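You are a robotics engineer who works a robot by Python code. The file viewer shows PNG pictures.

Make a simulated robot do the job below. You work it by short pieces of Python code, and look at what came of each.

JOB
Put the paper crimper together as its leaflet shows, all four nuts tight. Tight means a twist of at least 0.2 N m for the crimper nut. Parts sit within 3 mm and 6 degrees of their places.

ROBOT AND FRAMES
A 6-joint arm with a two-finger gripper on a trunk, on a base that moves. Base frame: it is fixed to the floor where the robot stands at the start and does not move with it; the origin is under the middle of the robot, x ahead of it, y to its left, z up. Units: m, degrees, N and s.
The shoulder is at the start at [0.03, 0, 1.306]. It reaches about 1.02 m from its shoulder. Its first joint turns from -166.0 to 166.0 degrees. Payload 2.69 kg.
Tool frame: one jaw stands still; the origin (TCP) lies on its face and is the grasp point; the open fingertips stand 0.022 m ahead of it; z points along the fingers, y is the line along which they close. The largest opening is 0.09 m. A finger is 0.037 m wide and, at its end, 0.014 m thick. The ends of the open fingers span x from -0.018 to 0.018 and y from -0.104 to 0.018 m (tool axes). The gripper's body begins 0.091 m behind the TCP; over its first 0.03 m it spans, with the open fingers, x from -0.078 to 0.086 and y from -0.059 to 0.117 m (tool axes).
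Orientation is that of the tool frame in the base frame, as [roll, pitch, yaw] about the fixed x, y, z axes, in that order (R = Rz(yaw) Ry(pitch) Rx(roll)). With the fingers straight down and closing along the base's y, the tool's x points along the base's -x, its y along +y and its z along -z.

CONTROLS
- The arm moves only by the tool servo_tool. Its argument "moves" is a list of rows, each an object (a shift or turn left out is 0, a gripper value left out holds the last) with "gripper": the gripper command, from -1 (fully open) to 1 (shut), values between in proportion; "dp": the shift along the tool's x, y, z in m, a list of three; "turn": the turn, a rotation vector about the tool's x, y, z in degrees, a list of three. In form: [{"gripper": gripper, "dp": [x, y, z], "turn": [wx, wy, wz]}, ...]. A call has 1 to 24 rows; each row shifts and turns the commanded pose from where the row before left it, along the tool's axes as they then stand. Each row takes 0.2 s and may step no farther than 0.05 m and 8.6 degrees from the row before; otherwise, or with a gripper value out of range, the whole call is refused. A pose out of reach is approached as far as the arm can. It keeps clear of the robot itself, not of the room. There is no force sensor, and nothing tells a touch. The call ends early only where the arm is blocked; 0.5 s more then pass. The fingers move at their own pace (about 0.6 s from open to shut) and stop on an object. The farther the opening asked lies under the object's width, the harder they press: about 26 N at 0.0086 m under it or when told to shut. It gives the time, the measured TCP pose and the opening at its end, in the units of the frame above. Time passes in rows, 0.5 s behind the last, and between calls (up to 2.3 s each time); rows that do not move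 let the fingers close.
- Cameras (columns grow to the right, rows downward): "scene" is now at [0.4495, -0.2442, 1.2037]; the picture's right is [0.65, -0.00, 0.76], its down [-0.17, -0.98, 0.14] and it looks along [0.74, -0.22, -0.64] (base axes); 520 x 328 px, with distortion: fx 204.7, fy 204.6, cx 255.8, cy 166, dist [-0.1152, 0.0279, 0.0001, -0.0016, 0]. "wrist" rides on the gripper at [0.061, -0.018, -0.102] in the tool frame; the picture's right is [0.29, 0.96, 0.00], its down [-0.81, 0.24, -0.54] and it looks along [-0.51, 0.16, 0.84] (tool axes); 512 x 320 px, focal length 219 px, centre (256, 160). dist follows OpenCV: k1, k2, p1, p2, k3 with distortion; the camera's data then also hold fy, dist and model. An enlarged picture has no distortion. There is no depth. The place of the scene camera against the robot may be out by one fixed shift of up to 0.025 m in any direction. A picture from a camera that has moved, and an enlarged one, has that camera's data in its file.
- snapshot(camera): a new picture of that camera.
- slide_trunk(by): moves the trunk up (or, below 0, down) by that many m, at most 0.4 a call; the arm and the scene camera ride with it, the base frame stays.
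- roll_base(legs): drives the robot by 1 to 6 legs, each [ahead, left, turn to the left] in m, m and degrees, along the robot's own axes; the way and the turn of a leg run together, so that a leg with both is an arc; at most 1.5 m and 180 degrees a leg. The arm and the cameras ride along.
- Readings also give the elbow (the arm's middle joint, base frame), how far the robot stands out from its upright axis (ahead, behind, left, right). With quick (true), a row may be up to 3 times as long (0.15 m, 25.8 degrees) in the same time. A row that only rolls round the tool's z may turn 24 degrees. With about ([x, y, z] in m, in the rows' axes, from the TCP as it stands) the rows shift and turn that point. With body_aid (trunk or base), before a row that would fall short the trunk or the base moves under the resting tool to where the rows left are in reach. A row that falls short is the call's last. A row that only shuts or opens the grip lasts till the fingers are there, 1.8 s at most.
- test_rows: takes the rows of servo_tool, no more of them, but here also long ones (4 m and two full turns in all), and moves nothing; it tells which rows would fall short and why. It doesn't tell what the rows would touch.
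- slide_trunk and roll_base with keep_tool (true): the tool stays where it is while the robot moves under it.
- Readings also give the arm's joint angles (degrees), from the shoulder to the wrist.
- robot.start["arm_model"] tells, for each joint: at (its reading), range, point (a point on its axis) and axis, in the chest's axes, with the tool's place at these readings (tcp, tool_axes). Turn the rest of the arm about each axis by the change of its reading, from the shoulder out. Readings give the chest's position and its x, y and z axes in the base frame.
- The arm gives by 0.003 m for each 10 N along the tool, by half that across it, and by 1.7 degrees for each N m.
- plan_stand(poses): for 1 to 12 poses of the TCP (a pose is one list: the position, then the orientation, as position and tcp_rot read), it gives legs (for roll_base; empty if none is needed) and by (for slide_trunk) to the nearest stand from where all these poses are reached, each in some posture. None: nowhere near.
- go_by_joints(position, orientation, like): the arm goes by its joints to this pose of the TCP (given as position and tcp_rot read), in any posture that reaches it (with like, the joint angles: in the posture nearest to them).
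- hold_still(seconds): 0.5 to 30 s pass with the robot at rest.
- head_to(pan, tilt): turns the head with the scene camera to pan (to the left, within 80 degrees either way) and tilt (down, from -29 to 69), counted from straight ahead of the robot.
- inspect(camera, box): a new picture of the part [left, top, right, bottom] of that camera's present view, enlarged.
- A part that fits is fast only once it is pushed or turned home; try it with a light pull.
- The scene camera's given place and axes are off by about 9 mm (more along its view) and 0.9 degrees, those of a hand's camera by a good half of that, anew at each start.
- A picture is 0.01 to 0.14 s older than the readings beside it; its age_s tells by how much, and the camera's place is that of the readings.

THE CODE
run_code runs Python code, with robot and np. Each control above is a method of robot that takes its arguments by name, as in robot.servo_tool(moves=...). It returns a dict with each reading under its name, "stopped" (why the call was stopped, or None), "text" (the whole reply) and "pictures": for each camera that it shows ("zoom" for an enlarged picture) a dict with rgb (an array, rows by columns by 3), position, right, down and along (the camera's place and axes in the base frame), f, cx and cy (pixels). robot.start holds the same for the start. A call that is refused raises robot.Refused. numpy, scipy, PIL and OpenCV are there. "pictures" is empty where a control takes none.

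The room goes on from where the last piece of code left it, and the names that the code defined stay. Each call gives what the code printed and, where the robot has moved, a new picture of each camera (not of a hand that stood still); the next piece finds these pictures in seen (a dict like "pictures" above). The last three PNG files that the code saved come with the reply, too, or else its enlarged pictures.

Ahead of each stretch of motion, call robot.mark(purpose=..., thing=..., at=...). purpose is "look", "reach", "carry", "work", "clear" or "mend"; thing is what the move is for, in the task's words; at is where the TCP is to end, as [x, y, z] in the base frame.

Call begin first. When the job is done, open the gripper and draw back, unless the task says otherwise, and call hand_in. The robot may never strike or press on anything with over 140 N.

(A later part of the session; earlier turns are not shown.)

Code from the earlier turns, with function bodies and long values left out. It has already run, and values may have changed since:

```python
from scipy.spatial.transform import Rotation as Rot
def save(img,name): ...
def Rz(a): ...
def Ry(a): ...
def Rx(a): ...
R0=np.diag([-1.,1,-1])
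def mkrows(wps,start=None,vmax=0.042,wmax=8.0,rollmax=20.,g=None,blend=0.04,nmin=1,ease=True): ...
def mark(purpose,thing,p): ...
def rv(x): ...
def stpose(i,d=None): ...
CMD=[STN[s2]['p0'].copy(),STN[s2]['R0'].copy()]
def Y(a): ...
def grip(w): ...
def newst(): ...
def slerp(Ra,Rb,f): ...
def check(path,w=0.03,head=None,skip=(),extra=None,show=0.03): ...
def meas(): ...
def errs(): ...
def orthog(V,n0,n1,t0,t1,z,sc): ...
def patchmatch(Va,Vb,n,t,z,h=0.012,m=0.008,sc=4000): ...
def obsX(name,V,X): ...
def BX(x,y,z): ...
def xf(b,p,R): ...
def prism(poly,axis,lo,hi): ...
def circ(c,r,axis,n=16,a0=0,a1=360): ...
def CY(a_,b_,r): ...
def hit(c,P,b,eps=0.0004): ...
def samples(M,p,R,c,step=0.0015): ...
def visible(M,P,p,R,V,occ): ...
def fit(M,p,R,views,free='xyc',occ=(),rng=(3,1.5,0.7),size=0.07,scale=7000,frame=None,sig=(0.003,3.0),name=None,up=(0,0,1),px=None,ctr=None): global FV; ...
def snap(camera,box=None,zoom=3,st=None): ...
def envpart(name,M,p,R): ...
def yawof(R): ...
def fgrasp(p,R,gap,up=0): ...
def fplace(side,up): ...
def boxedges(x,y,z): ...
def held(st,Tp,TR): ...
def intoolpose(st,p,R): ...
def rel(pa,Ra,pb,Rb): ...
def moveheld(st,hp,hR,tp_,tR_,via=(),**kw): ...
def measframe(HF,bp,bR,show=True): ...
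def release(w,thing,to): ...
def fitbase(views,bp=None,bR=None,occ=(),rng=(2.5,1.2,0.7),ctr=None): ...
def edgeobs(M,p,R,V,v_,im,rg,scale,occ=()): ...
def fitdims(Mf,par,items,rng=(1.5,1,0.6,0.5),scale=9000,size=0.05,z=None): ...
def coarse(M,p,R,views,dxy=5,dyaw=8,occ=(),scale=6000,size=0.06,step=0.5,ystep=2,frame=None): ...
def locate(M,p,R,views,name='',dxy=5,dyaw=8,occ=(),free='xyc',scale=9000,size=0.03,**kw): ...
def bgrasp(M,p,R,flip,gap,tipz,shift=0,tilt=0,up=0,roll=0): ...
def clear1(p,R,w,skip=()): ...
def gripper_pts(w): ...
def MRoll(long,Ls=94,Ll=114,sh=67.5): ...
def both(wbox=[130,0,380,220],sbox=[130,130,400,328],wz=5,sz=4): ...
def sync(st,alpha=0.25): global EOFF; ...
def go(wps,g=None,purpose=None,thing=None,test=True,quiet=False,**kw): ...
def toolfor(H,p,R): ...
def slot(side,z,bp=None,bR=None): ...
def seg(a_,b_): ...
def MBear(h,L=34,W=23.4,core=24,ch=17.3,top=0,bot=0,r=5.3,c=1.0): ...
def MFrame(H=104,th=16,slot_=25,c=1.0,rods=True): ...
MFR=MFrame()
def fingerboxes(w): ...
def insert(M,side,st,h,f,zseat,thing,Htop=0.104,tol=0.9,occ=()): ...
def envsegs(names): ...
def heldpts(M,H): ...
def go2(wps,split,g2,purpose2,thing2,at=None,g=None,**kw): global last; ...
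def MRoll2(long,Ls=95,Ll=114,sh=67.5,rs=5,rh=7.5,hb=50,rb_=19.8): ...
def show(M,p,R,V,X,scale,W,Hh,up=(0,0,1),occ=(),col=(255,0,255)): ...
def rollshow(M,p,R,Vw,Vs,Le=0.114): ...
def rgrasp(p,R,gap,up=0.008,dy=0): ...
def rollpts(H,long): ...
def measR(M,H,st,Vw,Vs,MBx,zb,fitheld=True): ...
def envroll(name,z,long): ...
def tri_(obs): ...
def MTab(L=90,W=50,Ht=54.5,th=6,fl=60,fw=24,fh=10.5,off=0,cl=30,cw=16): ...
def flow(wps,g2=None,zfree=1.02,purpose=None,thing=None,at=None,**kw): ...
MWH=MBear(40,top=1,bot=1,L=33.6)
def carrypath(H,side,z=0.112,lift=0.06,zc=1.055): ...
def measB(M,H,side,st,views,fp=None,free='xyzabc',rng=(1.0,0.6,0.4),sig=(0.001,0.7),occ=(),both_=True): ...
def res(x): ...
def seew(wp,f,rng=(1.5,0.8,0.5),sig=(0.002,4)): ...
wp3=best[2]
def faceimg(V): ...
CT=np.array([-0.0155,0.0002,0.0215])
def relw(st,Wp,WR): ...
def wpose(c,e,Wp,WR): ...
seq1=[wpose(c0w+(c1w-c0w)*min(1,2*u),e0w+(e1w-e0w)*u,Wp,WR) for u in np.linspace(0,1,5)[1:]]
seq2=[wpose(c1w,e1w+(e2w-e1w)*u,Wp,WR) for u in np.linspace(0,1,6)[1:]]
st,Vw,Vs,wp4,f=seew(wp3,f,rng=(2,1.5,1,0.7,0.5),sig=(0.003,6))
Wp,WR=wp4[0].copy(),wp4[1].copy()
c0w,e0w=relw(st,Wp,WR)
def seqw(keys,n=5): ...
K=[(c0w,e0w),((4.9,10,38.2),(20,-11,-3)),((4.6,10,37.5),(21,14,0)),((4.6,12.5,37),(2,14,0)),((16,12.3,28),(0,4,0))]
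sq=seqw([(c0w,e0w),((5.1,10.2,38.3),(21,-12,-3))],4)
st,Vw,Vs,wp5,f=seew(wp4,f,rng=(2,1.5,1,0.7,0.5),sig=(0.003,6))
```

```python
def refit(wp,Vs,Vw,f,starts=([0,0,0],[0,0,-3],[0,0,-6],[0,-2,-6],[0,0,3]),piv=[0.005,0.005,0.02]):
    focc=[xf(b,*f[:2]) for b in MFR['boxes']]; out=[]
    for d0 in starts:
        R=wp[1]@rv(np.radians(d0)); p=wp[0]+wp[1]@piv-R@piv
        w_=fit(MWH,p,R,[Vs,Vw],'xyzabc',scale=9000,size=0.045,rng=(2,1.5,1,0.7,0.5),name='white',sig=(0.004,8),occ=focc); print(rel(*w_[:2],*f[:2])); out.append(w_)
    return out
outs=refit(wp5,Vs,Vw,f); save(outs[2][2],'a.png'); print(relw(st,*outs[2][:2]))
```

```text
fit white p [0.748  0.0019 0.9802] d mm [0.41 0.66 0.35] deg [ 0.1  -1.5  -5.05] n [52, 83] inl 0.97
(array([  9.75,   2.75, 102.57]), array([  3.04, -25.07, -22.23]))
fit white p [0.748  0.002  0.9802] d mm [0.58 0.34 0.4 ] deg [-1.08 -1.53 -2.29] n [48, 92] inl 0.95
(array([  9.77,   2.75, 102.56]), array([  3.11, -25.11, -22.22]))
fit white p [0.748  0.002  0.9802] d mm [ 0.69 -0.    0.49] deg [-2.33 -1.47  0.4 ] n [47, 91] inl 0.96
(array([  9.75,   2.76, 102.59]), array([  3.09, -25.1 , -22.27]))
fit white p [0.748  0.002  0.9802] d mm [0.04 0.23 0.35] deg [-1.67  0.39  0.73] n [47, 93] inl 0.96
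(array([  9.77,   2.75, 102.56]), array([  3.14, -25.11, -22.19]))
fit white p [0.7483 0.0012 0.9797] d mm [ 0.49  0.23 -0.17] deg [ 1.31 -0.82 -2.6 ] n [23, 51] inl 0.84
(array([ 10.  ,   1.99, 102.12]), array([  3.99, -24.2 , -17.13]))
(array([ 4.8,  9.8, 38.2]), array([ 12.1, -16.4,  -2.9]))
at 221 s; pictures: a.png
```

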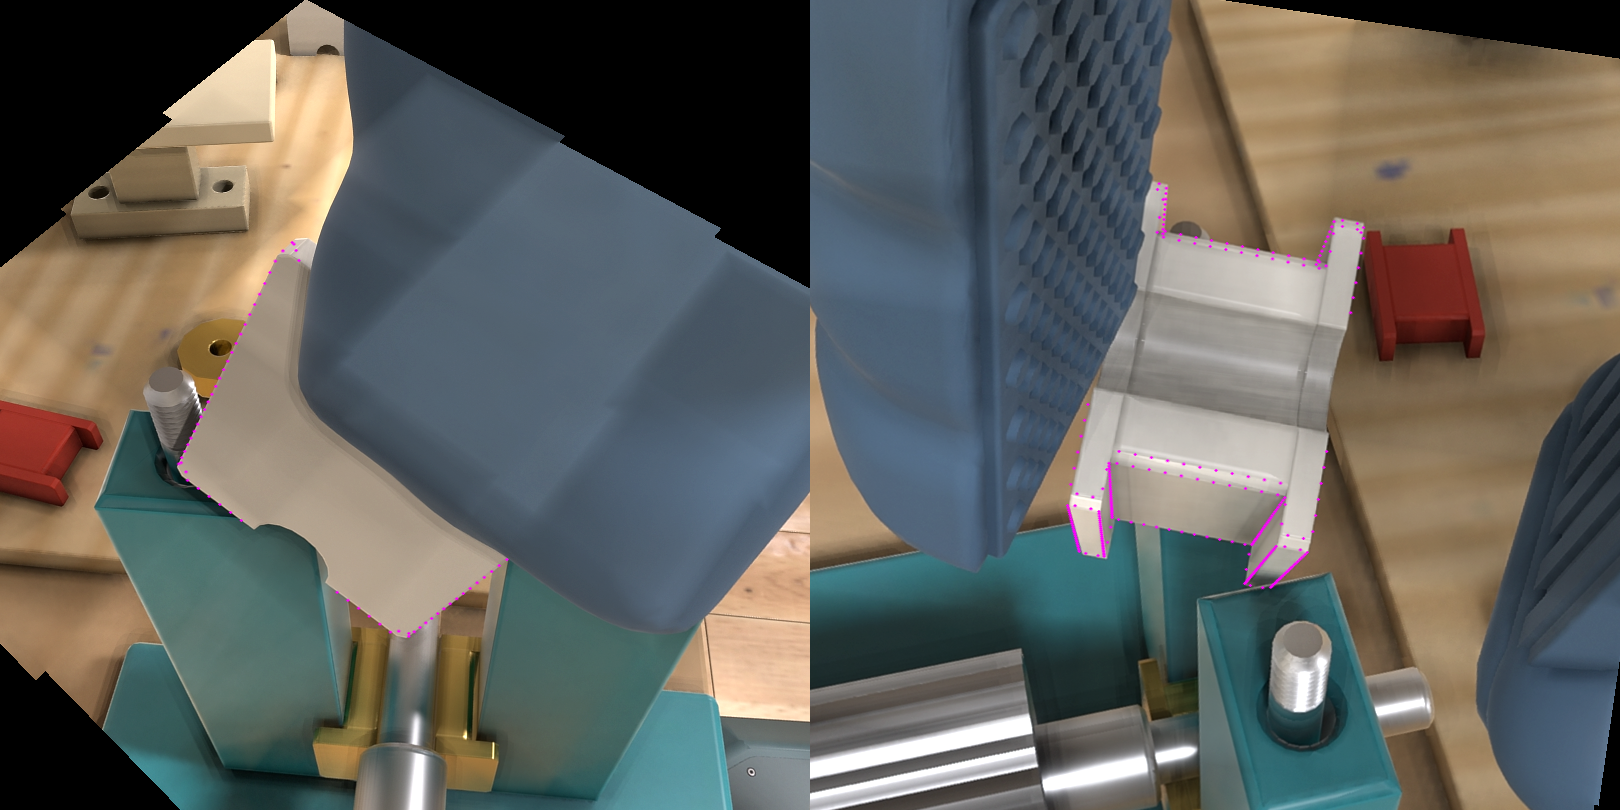

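```python
wp5=outs[2]; Wp,WR=wp5[0].copy(),wp5[1].copy(); c0w,e0w=relw(st,Wp,WR)
sync(st)
sq=seqw([(c0w,e0w),(c0w+[0,0.5,-0.3],(20,-4,-2))],4)
check(sq,0.04,show=0.02)
go(sq,wmax=4,vmax=0.003,blend=0.0001); errs()
st,Vw,Vs,wp6,f=seew(wp5,f,rng=(2,1.5,1,0.7,0.5),sig=(0.003,6))
outs=refit(wp5,Vs,Vw,f,starts=([0,0,0],[0,-1,-4],[0,-2,-8])); save(outs[1][2],'a.png'); print(relw(st,*outs[1][:2]))
```

```text
J range [-13. -19. 132.  -8.  43.  42.] [ -7. -16. 137.   3.  50.  62.]
[(('mov', 'rod0'), 13, 3), (('mov', 'fR:0'), 20, 3)]
p [0.7223 0.0211 1.0339] open 0.0400 J [-13.8, -19.8, 0.0, 137.2, -8.2, 42.8, 62.1] err mm [ 1.2 -0.1  0.2] rot [ 0.17 -0.15  0.39]
settled err mm [ 1.  -0.3  0.2] rot [ 0.21 -0.07  0.15]
fit white p [0.7497 0.0014 0.9785] d mm [ 1.68 -0.58 -1.67] deg [-0.23  0.24 -2.1 ] n [16, 98] inl 0.85
fit frame p [ 0.7392 -0.0008  0.8766] d mm [ 0.95  0.03 -0.97] deg [0.   0.   0.01] n [182, 216] inl 0.87
(array([ 10.48,   2.14, 101.89]), array([  2.36, -24.99, -24.29]))
fit white p [0.7497 0.0014 0.9784] d mm [ 1.66 -0.53 -1.8 ] deg [-0.12  0.36 -2.16] n [21, 96] inl 0.87
(array([ 10.46,   2.19, 101.76]), array([  2.43, -24.85, -24.38]))
fit white p [0.7496 0.0018 0.9793] d mm [ 1.44 -0.51 -0.89] deg [-1.76 -0.89 -0.05] n [17, 108] inl 0.75
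(array([ 10.41,   2.52, 102.65]), array([  2.26, -27.28, -25.88]))
fit white p [0.7498 0.0027 0.9793] d mm [ 1.42  0.16 -0.83] deg [-1.25  0.67 -1.75] n [50, 201] inl 0.95
(array([ 10.59,   3.49, 102.68]), array([  2.69, -26.7 , -31.66]))
(array([ 5.9,  9.8, 39.1]), array([16.6, -6.8, -1.5]))
at 223 s; pictures: scene, wrist, a.png
```

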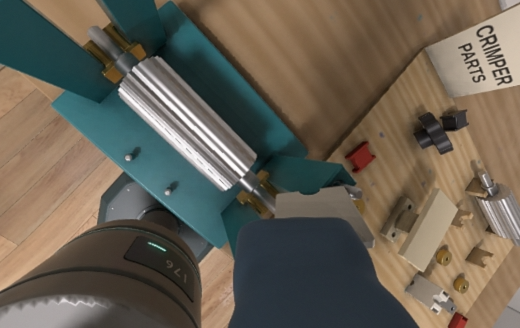

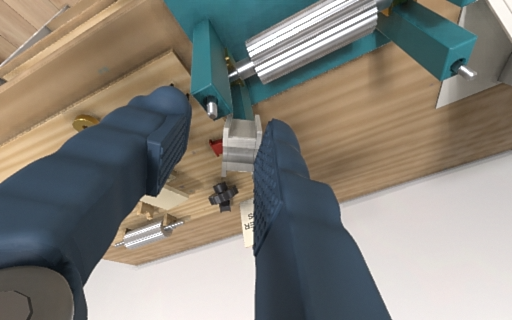

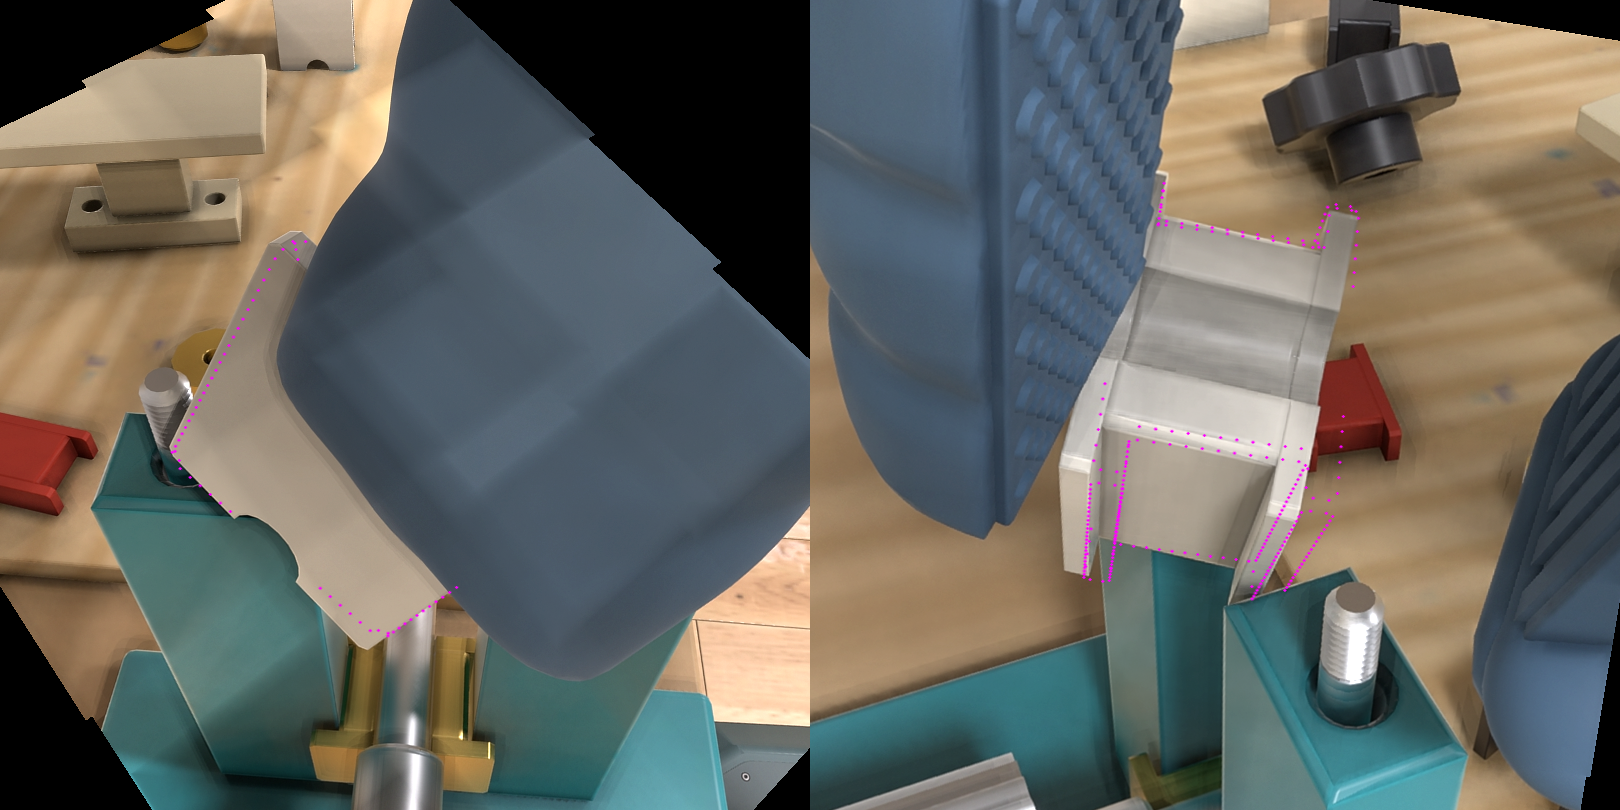

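```python
wp6=outs[2]; print(relw(st,*wp6[:2])); save(wp6[2],'a.png')
pt,Rt=stpose(st)
print([np.round(wp6[1].T@(pt+Rt@[x,0.0002,0.0215]-wp6[0])*1000,1) for x in (-0.0155,-0.005,0.005,0.0155)])
def inframe(wp,f,q): return np.round(f[1].T@(wp[0]+wp[1]@np.array(q)/1000-f[0])*1000,1)
print('com',inframe(wp6,f,[0,0,20])); print('front flange edge',[inframe(wp6,f,[-16.8,y,z]) for y in (-8.65,-11.7) for z in (1,10,14)]); print('rear lip',[inframe(wp6,f,[5.3,y,0]) for y in (-11.7,-5,0,5,11.7)])
print('top',[inframe(wp6,f,[x,y,40]) for x in (-16,16) for y in (-11.7,11.7)])
```

```text
(array([ 5. ,  8.7, 39.2]), array([10.8, -6.8, -0.4]))
[array([ 5. ,  8.7, 39.2]), array([-5.2, 10.6, 40.5]), array([-15. ,  12.5,  41.7]), array([-25.2,  14.5,  42.9])]
com [  1.8   5.1 120.6]
front flange edge [array([-6.7,  4.9, 95.2]), array([-10.7,   5.6, 103.2]), array([-12.4,   5.9, 106.8]), array([-8.2,  2.3, 94.7]), array([-12.2,   3. , 102.7]), array([-13.9,   3.3, 106.3])]
rear lip [array([  8.8,  -9.2, 102.9]), array([ 12.1,  -3.5, 104. ]), array([ 14.6,   0.8, 104.9]), array([ 17. ,   5. , 105.7]), array([ 20.4,  10.7, 106.8])]
top [array([-24.8,   5. , 129.9]), array([-13.2,  24.9, 133.8]), array([ -0.8, -11.5, 143.2]), array([ 10.8,   8.4, 147.1])]
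at 223 s; pictures: a.png
```

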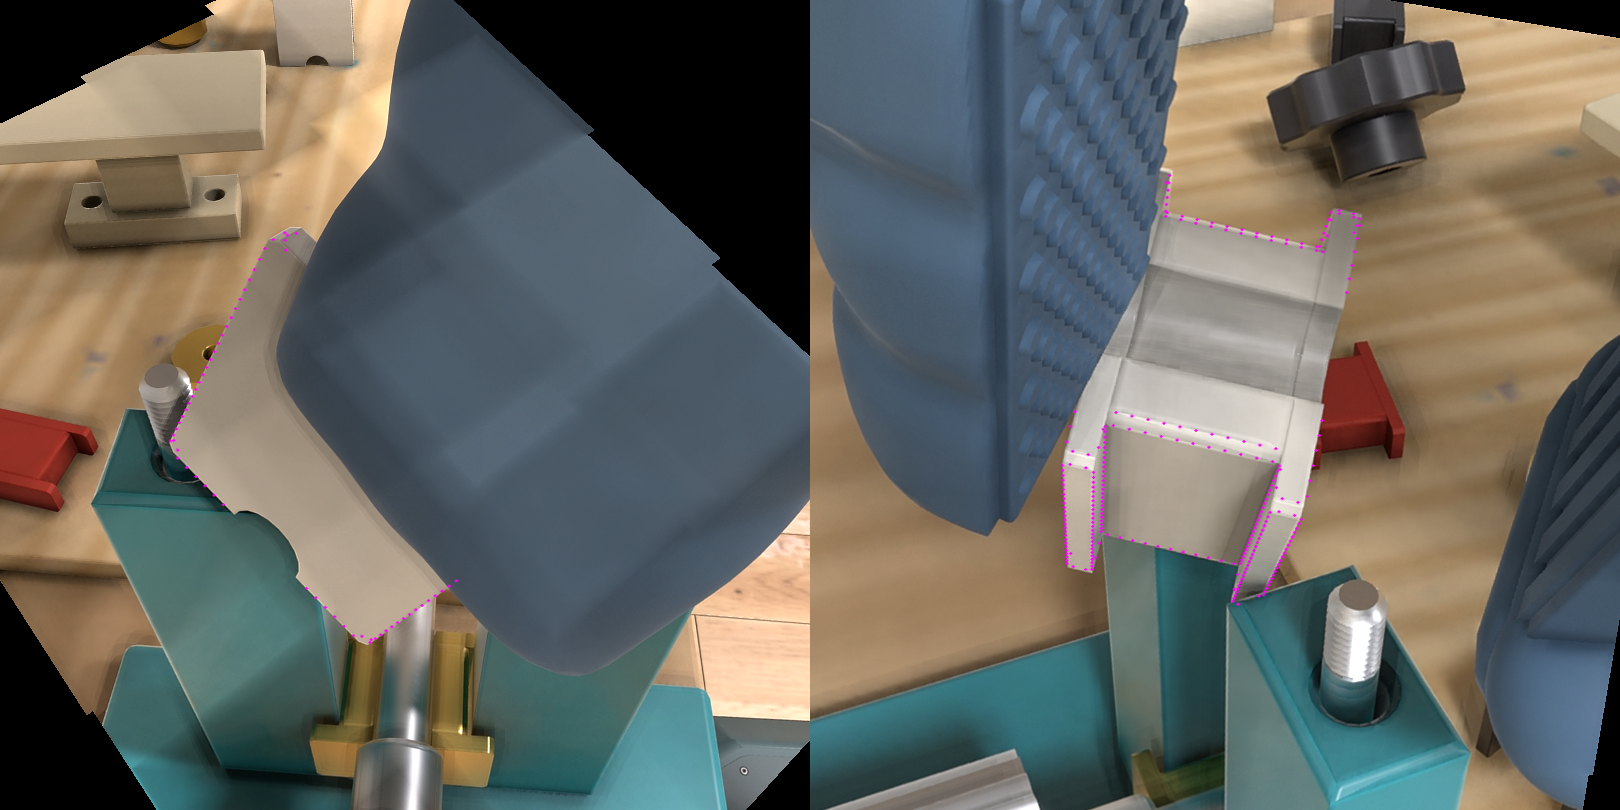

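```python
Wp,WR=wp6[0].copy(),wp6[1].copy(); c0w,e0w=relw(st,Wp,WR)
sync(st)
sq=seqw([(c0w,e0w),(np.array([5.3,7.2,38.7]),(8,-12,-0.4)),(np.array([5.6,4.2,38.2]),(0,-18,-0.4))],2)
check(sq,0.04,show=0.015)
go(sq,wmax=4,vmax=0.003,blend=0.0001); errs()
def seew2(wp,f,starts):
    st=newst(); Vs=snap('scene',[200,140,440,328],zoom=6,st=st); Vw=snap('wrist',[170,60,310,210],zoom=6,st=st)
    focc=[xf(b,*f[:2]) for b in MFR['boxes']]; out=[]
    import io,contextlib
    for d0 in starts:
        R=wp[1]@rv(np.radians(d0)); piv=np.array([0.005,-0.004,0.0]); p=wp[0]+wp[1]@piv-R@piv
        buf=io.StringIO()
        with contextlib.redirect_stdout(buf): w_=fit(MWH,p,R,[Vs,Vw],'xyzabc',scale=9000,size=0.045,rng=(2.5,1.5,1,0.7,0.5),name='white',sig=(0.004,8),occ=focc)
        s_=buf.getvalue(); n_=sum(eval(s_.split(' n ')[1].split(' inl')[0])); out.append((n_*float(s_.split('inl')[1]),w_))
    out.sort(key=lambda x:-x[0]); wp=out[0][1]; print('scores',[round(x[0]) for x in out])
    f=fit(MFR,*f[:2],[Vs,Vw],'xyzc',scale=8046,size=0.0435,name='frame',occ=[xf(b,*wp[:2]) for b in MWH['boxes']],rng=(1.5,1.0,0.5),ctr=[-0.005,0,0.1])
    print('white',rel(*wp[:2],*f[:2]),'corner',relw(st,*wp[:2])); save(wp[2],'a.png')
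    print('com',inframe(wp,f,[0,0,20]),'front flange',[inframe(wp,f,[-16.8,y,10]) for y in (-8.65,-11.7)],'rear lip',[inframe(wp,f,[5.3,y,0]) for y in (-8,0,8)])
    return st,Vw,Vs,wp,f
ST_=[[a_,0,c_] for a_ in (0,5) for c_ in (-6,0,6,12,20)]
st,Vw,Vs,wp7,f=seew2(wp6,f,ST_)
```

```text
J range [-11. -18. 131.  -4.  44.  35.] [ -5. -14. 136.   4.  52.  54.]
[(('mov', 'rod0'), 14, 0)]
p [0.7213 0.0122 1.0357] open 0.0400 J [-6.2, -15.4, 0.0, 131.8, 3.6, 52.1, 36.2] err mm [-0.7 -0.3 -0. ] rot [-0.01 -0.55 -0.05]
settled err mm [-0.9 -0.2 -0.3] rot [-0.2  -0.48 -0.1 ]
scores [130, 116, 115, 113, 80, 76, 66, 62, 38, 33]
fit frame p [ 0.7384 -0.001   0.876 ] d mm [-0.85 -0.19 -0.58] deg [0.   0.   0.28] n [206, 238] inl 0.87
white (array([ 10.49,   3.92, 103.16]), array([  7.09, -25.98, -31.77])) corner (array([ 4.8,  6.5, 37.8]), array([  0.3, -15.6,  -4.4]))
com [  1.5   4.1 121. ] front flange [array([-10.8,   5.6, 103.7]), array([-12.3,   3.1, 103. ])] rear lip [array([ 10.6,  -5.7, 103.3]), array([ 14.5,   1.1, 105.2]), array([ 18.3,   7.9, 107. ])]
at 224 s; pictures: scene, wrist, a.png
```

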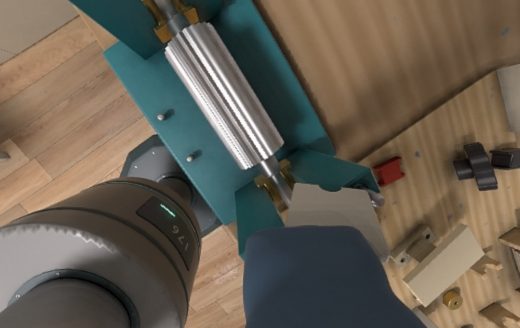

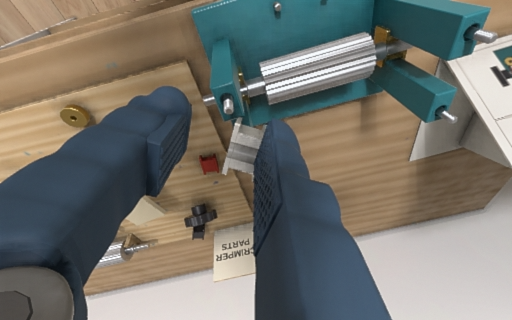

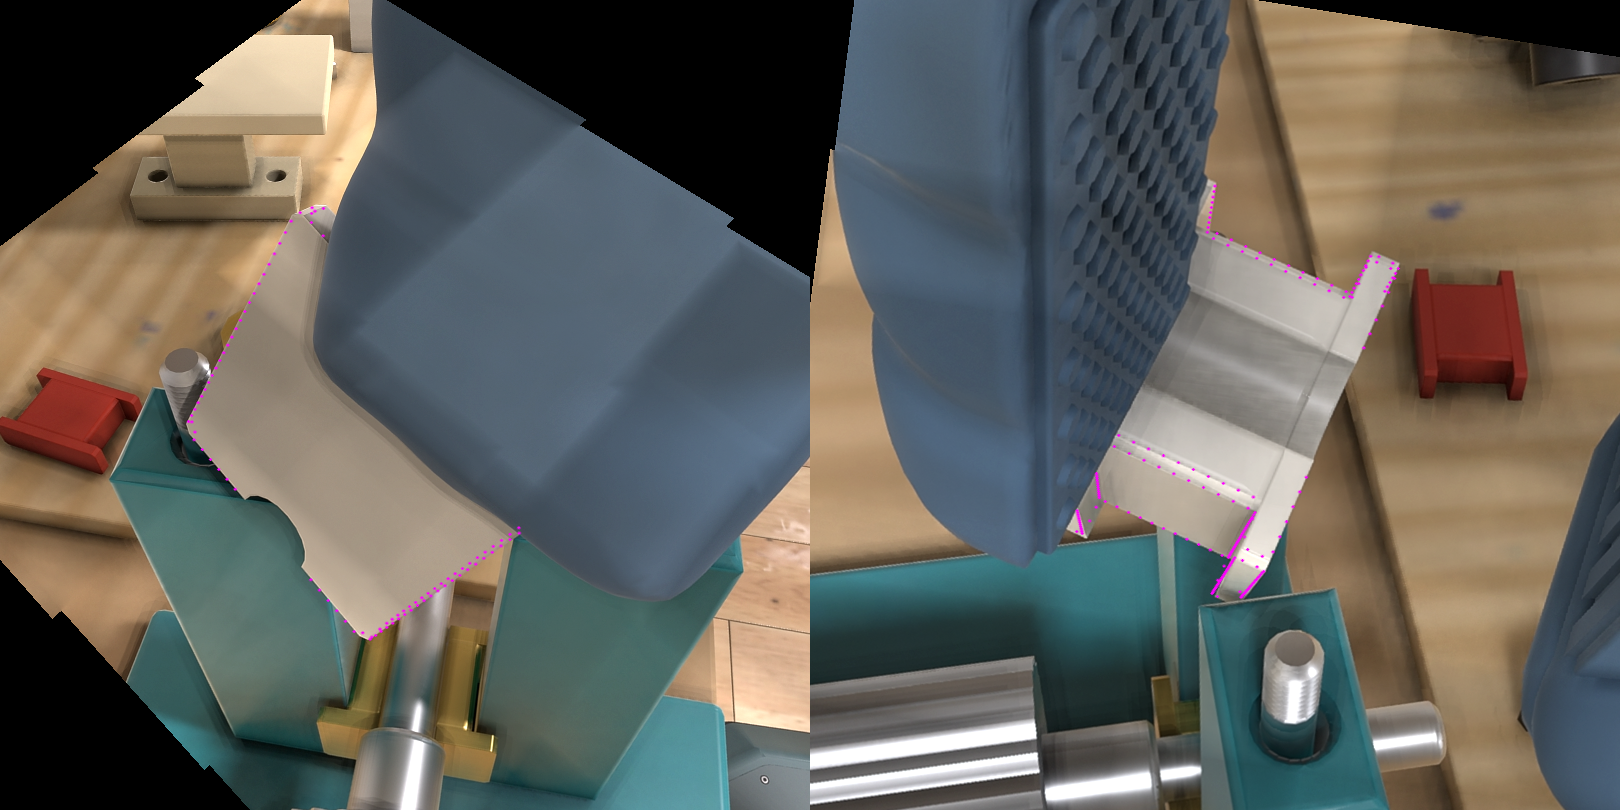

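```python
Wp,WR=wp7[0].copy(),wp7[1].copy(); c0w,e0w=relw(st,Wp,WR)
sync(st)
sq=seqw([(c0w,e0w),(c0w+[2.0,-6,0.5],(-11,-21,-4.4))],3)
print(np.round(sq[-1][0]+sq[-1][1]@CT-f[0],4))
go(sq,wmax=4,vmax=0.003,blend=0.0001); errs()
st,Vw,Vs,wp8,f=seew2(wp7,f,[[a_,0,c_] for a_ in (0,6) for c_ in (-4,3,10,18,26,34)])
```

```text
[-0.0013  0.001   0.1401]
p [0.7206 0.0041 1.0363] open 0.0400 J [-5.0, -12.3, 0.0, 128.4, 3.2, 58.4, 24.0] err mm [ 0.2  0.4 -0.1] rot [0.3  0.29 0.18]
settled err mm [0.4 0.3 0.4] rot [0.18 0.26 0.13]
scores [141, 135, 116, 88, 77, 48, 34, 33, 31, 30, 28, 19]
fit frame p [ 0.7392 -0.001   0.8768] d mm [ 0.83 -0.01  0.73] deg [ 0.    0.   -0.09] n [214, 175] inl 0.95
white (array([ 10.  ,   3.31, 104.07]), array([ 11.23, -26.28, -28.34])) corner (array([ 5.1,  3.8, 37. ]), array([ -7. , -21. ,  -9.3]))
com [  0.6   1.9 121.7] front flange [array([-11.4,   3.5, 104.1]), array([-12.6,   0.8, 103.2])] rear lip [array([ 10.9,  -6.2, 103.7]), array([ 14.1,   0.7, 106.1]), array([ 17.4,   7.6, 108.4])]
at 225 s; pictures: scene, wrist, a.png
```

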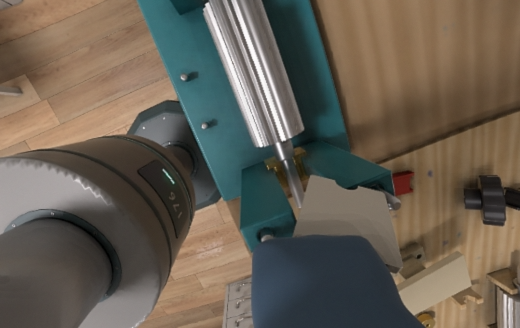

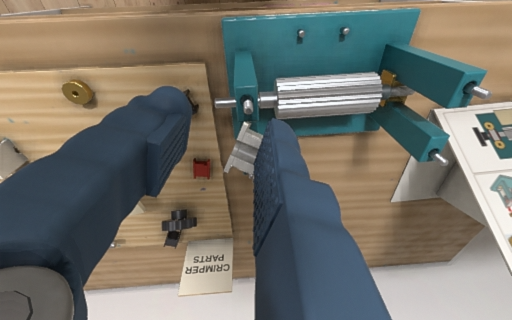

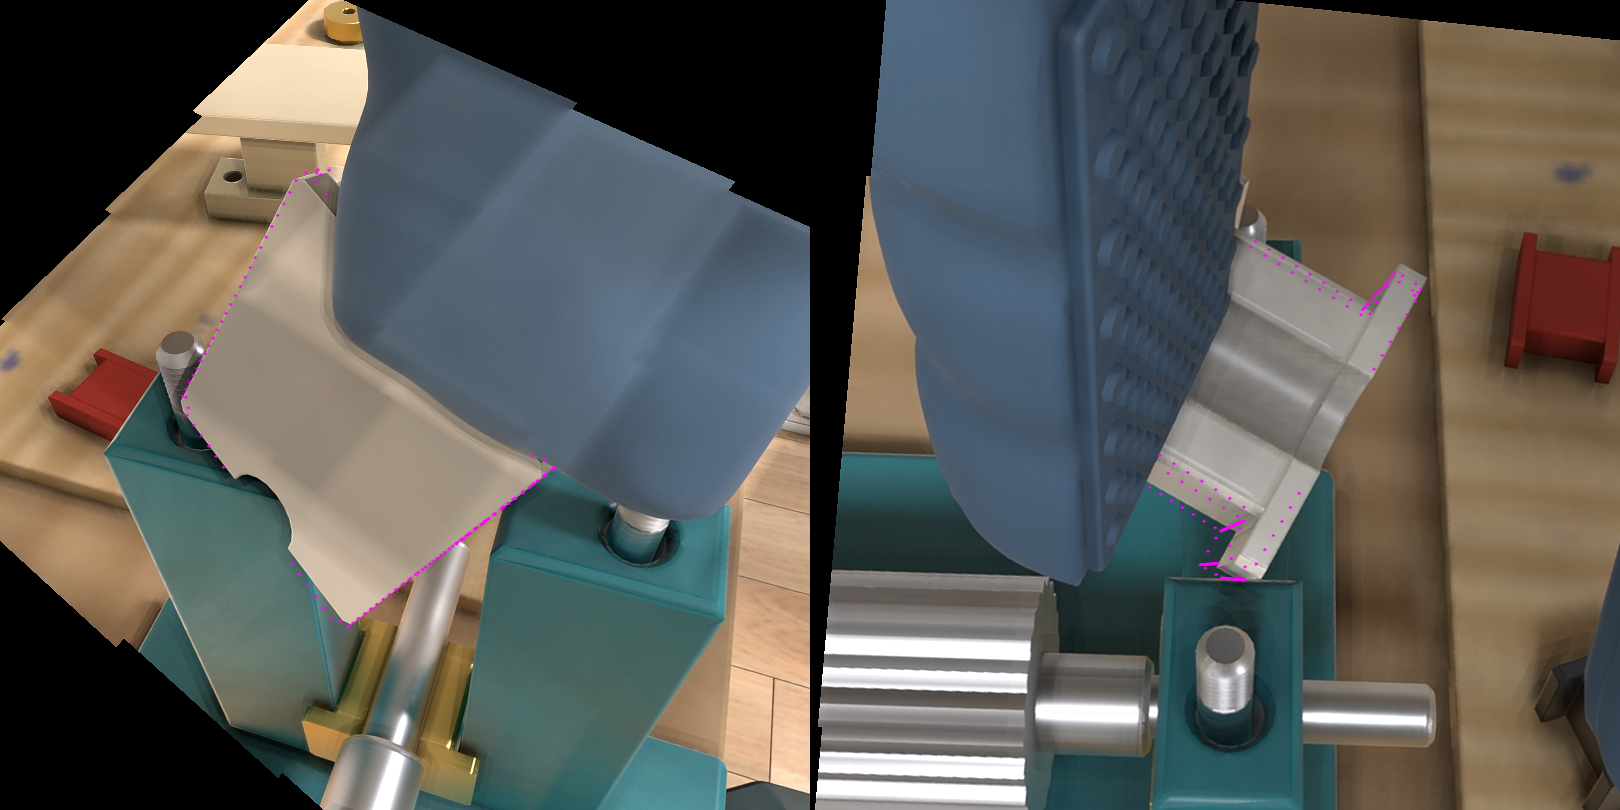

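```python
pt,Rt=stpose(st); cnow=pt+Rt@CT-f[0]; print(cnow, Rot.from_matrix(Rt@R0.T).as_euler('ZYX',degrees=True))
def cornerpath(st,f,c1,R1,n=4):
    pt,Rt=stpose(st); c0=pt+Rt@CT; c1=f[0]+np.array(c1)/1000
    return [(c0+(c1-c0)*u-slerp(Rt,R1,u)@CT,slerp(Rt,R1,u)) for u in np.linspace(0,1,n+1)[1:]]
sync(st)
sq=cornerpath(st,f,(2.0,-1.5,140.2),Rz(-8)@Ry(-3)@R0,3); check(sq,0.04,show=0.015)
go(sq,wmax=4,vmax=0.003,blend=0.0001); errs()
st,Vw,Vs,wp9,f=seew2(wp8,f,[[a_,b_,c_] for a_ in (-4,2,8) for b_ in (0,4) for c_ in (0,8,16,24,32)])
```

```text
[-0.0018  0.0014  0.1397] [-19.143   -3.7665   4.7034]
J range [ -6. -11. 126.  -1.  59.  16.] [ -5. -10. 127.   2.  61.  21.]
[]
p [ 0.7248 -0.0004  1.0375] open 0.0400 J [-6.8, -10.2, 0.0, 126.3, -1.2, 61.2, 16.8] err mm [ 0.   0.  -0.1] rot [-0.37  0.25  0.18]
settled err mm [-0.2 -0.4 -0.2] rot [-0.32  0.13 -0.01]
scores [82, 67, 66, 66, 62, 60, 57, 51, 50, 48, 44, 44, 43, 42, 41, 39, 39, 39, 39, 38, 36, 35, 35, 34, 33, 32, 29, 27, 25, 25]
fit frame p [ 0.739  -0.0012  0.8772] d mm [-0.2  -0.11  0.46] deg [ 0.    0.   -0.11] n [255, 213] inl 0.85
white (array([  7.97,   3.89, 103.28]), array([  9.64, -20.11, -27.64])) corner (array([ 8.3,  1.1, 36.3]), array([-18.4, -17.8,  -8.1]))
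com [  0.6   2.4 121.8] front flange [array([-13.3,   3.7, 105.6]), array([-14.6,   1. , 104.9])] rear lip [array([  9. ,  -5.6, 102.9]), array([ 12.4,   1.3, 104.8]), array([ 15.7,   8.3, 106.7])]
at 227 s; pictures: scene, wrist, a.png
```

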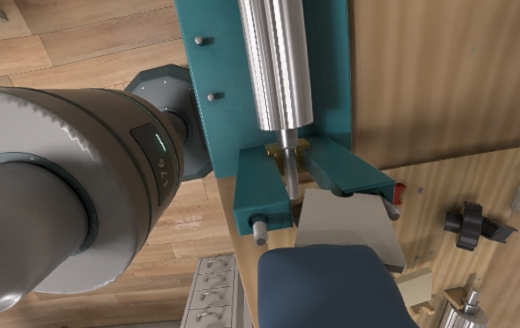

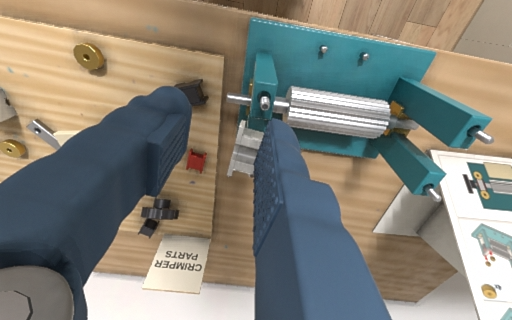

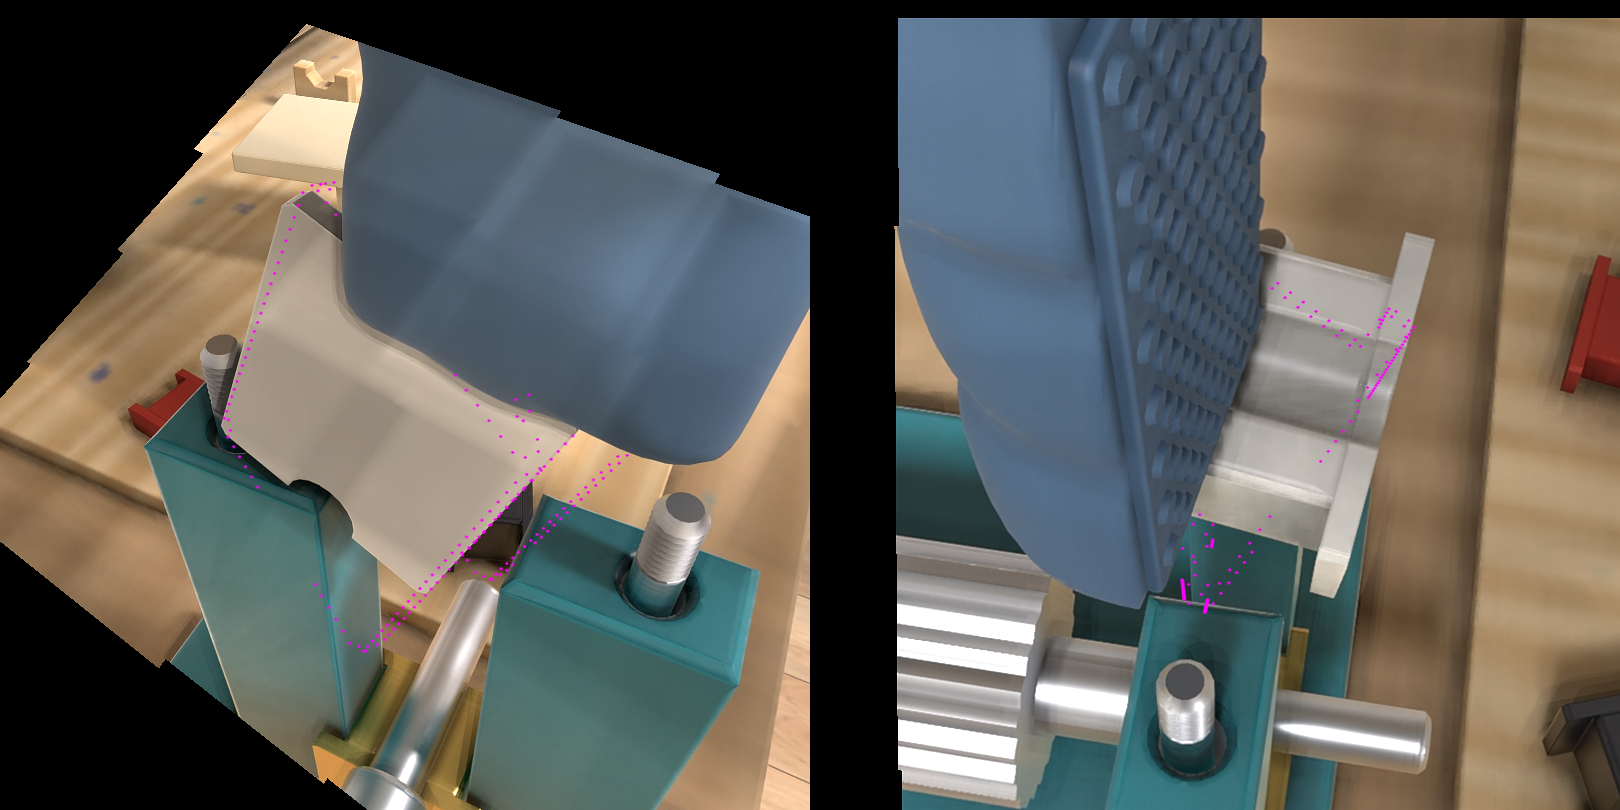

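```python
def multi(Vs,Vw,f,cands):
    import io,contextlib
    focc=[xf(b,*f[:2]) for b in MFR['boxes']]; out=[]
    for p,R in cands:
        buf=io.StringIO()
        with contextlib.redirect_stdout(buf): w_=fit(MWH,p,R,[Vs,Vw],'xyzabc',scale=9000,size=0.045,rng=(3,2,1.5,1,0.7,0.5),name='white',sig=(0.004,8),occ=focc)
        s_=buf.getvalue(); n_=sum(eval(s_.split(' n ')[1].split(' inl')[0])); out.append((n_*float(s_.split('inl')[1]),w_))
    out.sort(key=lambda x:-x[0]); print([round(x[0]) for x in out]); wp=out[0][1]
    print('white',rel(*wp[:2],*f[:2]),'corner',relw(st,*wp[:2])); save(wp[2],'a.png')
    print('com',inframe(wp,f,[0,0,20]),'front flanges',[inframe(wp,f,[-16.8,y,10]) for y in (-11.7,-8.65,8.65,11.7)],'rear lip',[inframe(wp,f,[5.3,y,0]) for y in (-8,0,8)])
    return wp
cands=[(f[0]+[0.008,y,0.1035],rv(np.radians([a_,b_,c_]))) for y in (0,-0.003) for a_ in (0,6) for b_ in (-20,) for c_ in (-4,3,10)]
wp9=multi(Vs,Vw,f,cands)
```

```text
[129, 122, 121, 111, 104, 82, 57, 56, 55, 40, 32, 21]
white (array([ 10.55,  -3.53, 103.04]), array([  2.72, -20.75,  -7.26])) corner (array([ 4.6,  3.2, 37.1]), array([  1.8, -17.5,  -4.9]))
com [  3.4  -4.  121.7] front flanges [array([ -9.9, -13.1, 105.7]), array([ -9.6, -10.1, 105.9]), array([ -7.6,   7. , 107.1]), array([ -7.2,  10. , 107.3])] rear lip [array([ 14.5, -12.2, 104.3]), array([ 15.5,  -4.2, 104.9]), array([ 16.4,   3.7, 105.4])]
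at 227 s; pictures: a.png
```

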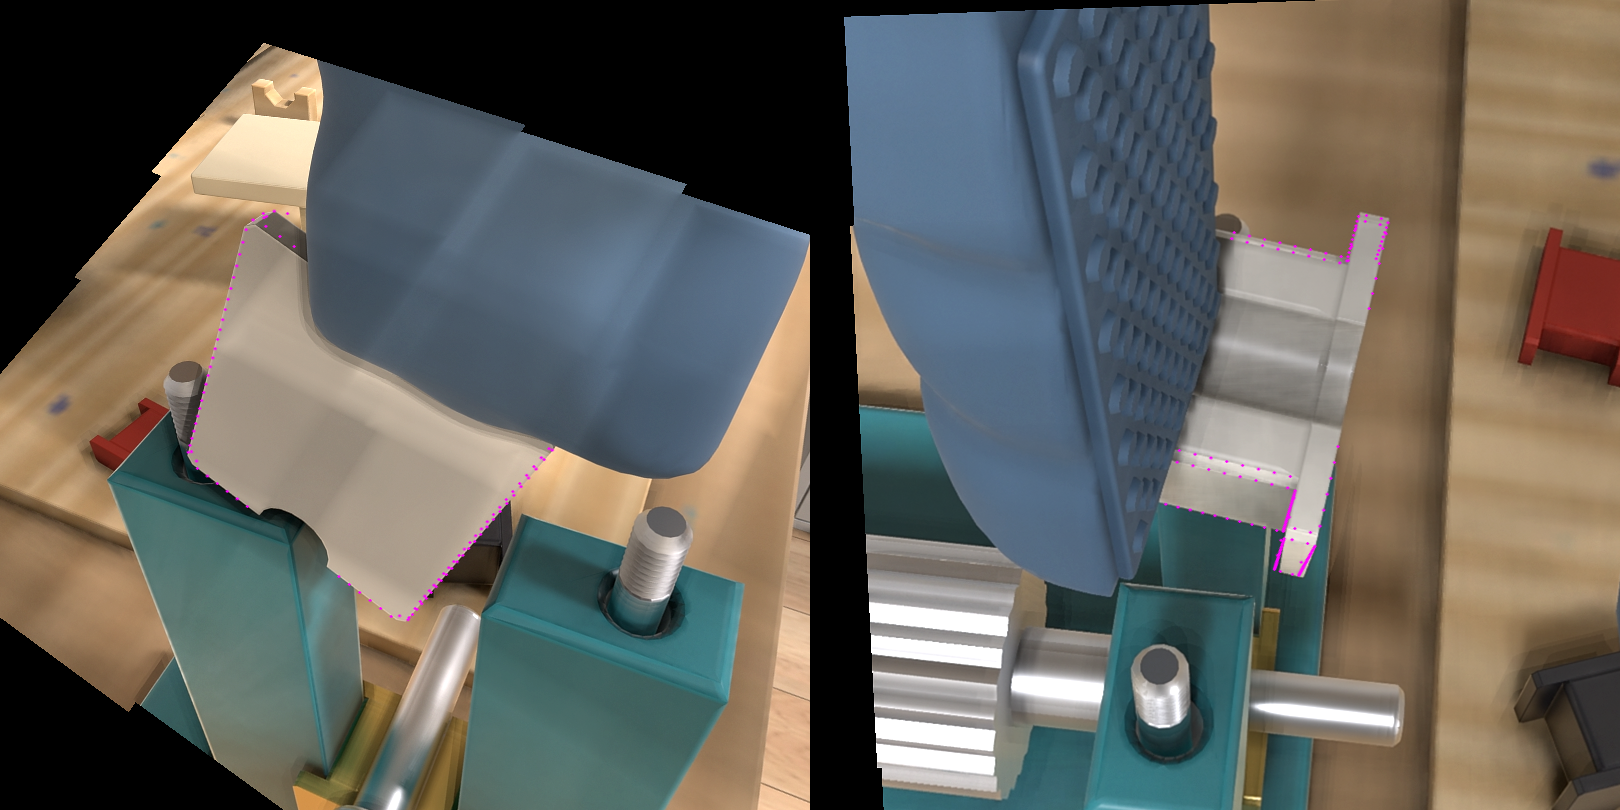

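```python
pt,Rt=stpose(st); cnow=(pt+Rt@CT-f[0])*1000; print(cnow)
sync(st)
keys=[cnow+[-5.3,0.8,-3.2],cnow+[-9.6,1.4,-6.2]]
sq=[(f[0]+k/1000-Rt@CT,Rt) for k in keys]; check(sq,0.04,show=0.02)
go(sq,vmax=0.0025,blend=0.002); errs()
st=newst(); Vs=snap('scene',[200,140,440,328],zoom=6,st=st); Vw=snap('wrist',[170,60,310,210],zoom=6,st=st)
def hinge(wp,dth,dyaw=0,dr=0):
    piv=np.array([0.0053,0,0]); R=Rz(dyaw)@Rx(dr)@wp[1]@Ry(-dth); return wp[0]+wp[1]@piv-R@piv,R
wp10=multi(Vs,Vw,f,[hinge(wp9,a_,b_) for a_ in (8,13,18) for b_ in (-5,0,5)])
```

```text
[  1.9929  -1.8842 139.5569]
J range [ -7. -11. 127.  -1.  60.  17.] [ -6. -10. 128.  -1.  60.  17.]
[(('fix', 'rod0'), 15, 1)]
p [0.7152 0.0023 1.0309] open 0.0400 J [-7.3, -11.2, 0.0, 128.2, -1.3, 60.2, 17.4] err mm [ 0.2  1.7 -0.4] rot [ 0.14 -0.   -0.01]
settled err mm [ 0.3  0.9 -0.2] rot [0.06 0.05 0.08]
[144, 139, 93, 86, 64, 62, 60, 40, 35]
white (array([ 14.18,  -2.9 , 100.71]), array([  0.12, -40.64,  -7.94])) corner (array([ 4.4,  2.2, 38.7]), array([  1.3, -37.6,  -3.9]))
com [  1.2  -2.  115.9] front flanges [array([ -6.4, -11.9,  96.8]), array([-6. , -8.9, 97. ]), array([-3.8,  8.3, 97.8]), array([-3.4, 11.3, 98. ])] rear lip [array([ 17.1, -11.5, 103.8]), array([ 18.2,  -3.6, 104.2]), array([ 19.2,   4.4, 104.5])]
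at 228 s; pictures: scene, wrist, a.png
```

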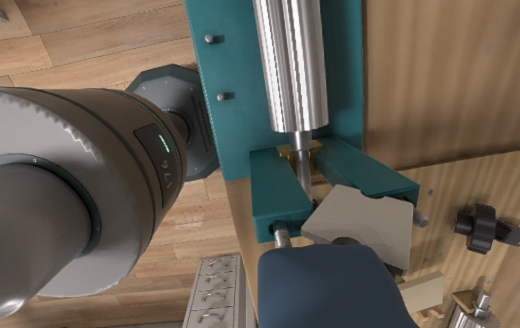

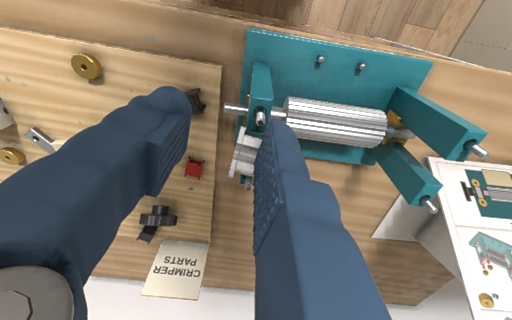

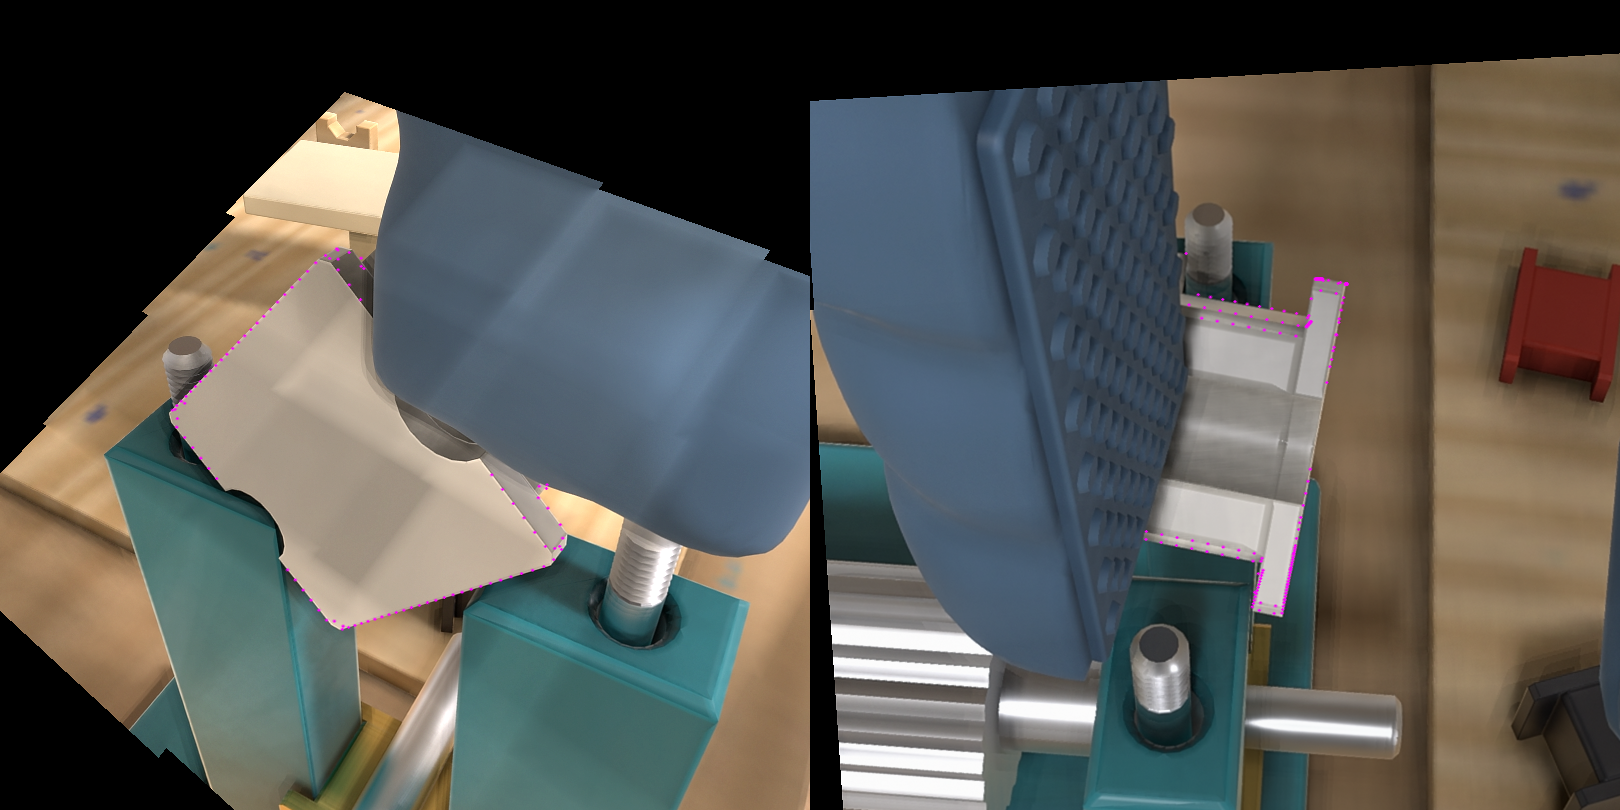

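```python
pt,Rt=stpose(st); cnow=(pt+Rt@CT-f[0])*1000; print(cnow)
sync(st)
keys=[np.array([-13.5,cnow[1]-0.3,128.0])]
sq=[(f[0]+k/1000-Rt@CT,Rt) for k in keys]; check(sq,0.04,show=0.02)
go(sq,vmax=0.002,blend=0.002); errs()
st=newst(); Vs=snap('scene',[200,140,440,328],zoom=6,st=st); Vw=snap('wrist',[170,60,310,210],zoom=6,st=st)
wp11=multi(Vs,Vw,f,[(hinge(wp10,a_,b_)[0]+[d_,0,0],hinge(wp10,a_,b_)[1]) for a_,d_ in ((2,0),(7,0.001),(12,0.002),(17,0.003)) for b_ in (-3,3)])
```

```text
[ -7.3636   0.4155 133.0907]
J range [ -7. -11. 129.  -1.  59.  17.] [ -7. -11. 129.  -1.  59.  17.]
[(('fix', 'rod0'), 10, 0)]
p [0.707  0.0006 1.0267] open 0.0400 J [-7.5, -11.9, 0.0, 129.6, -1.3, 59.5, 17.6] err mm [-2.1 -0.6  0.8] rot [ 0.08 -0.05 -0.08]
settled err mm [-1.1 -0.3  0.6] rot [-0.05 -0.03  0.02]
[163, 155, 142, 117, 116, 77, 59, 48]
white (array([ 14.22,  -3.71, 100.88]), array([ -0.8 , -48.11,  -3.31])) corner (array([ 1.3,  2.3, 40.1]), array([  7.3, -44.9,  -6.3]))
com [ -0.6  -3.  114.2] front flanges [array([ -5.1, -14.3,  94.9]), array([ -4.9, -11.2,  95. ]), array([-3.9,  6. , 95.1]), array([-3.7,  9.1, 95.2])] rear lip [array([ 17.3, -11.9, 104.7]), array([ 17.8,  -3.9, 104.8]), array([ 18.2,   4. , 104.9])]
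at 229 s; pictures: scene, wrist, a.png
```

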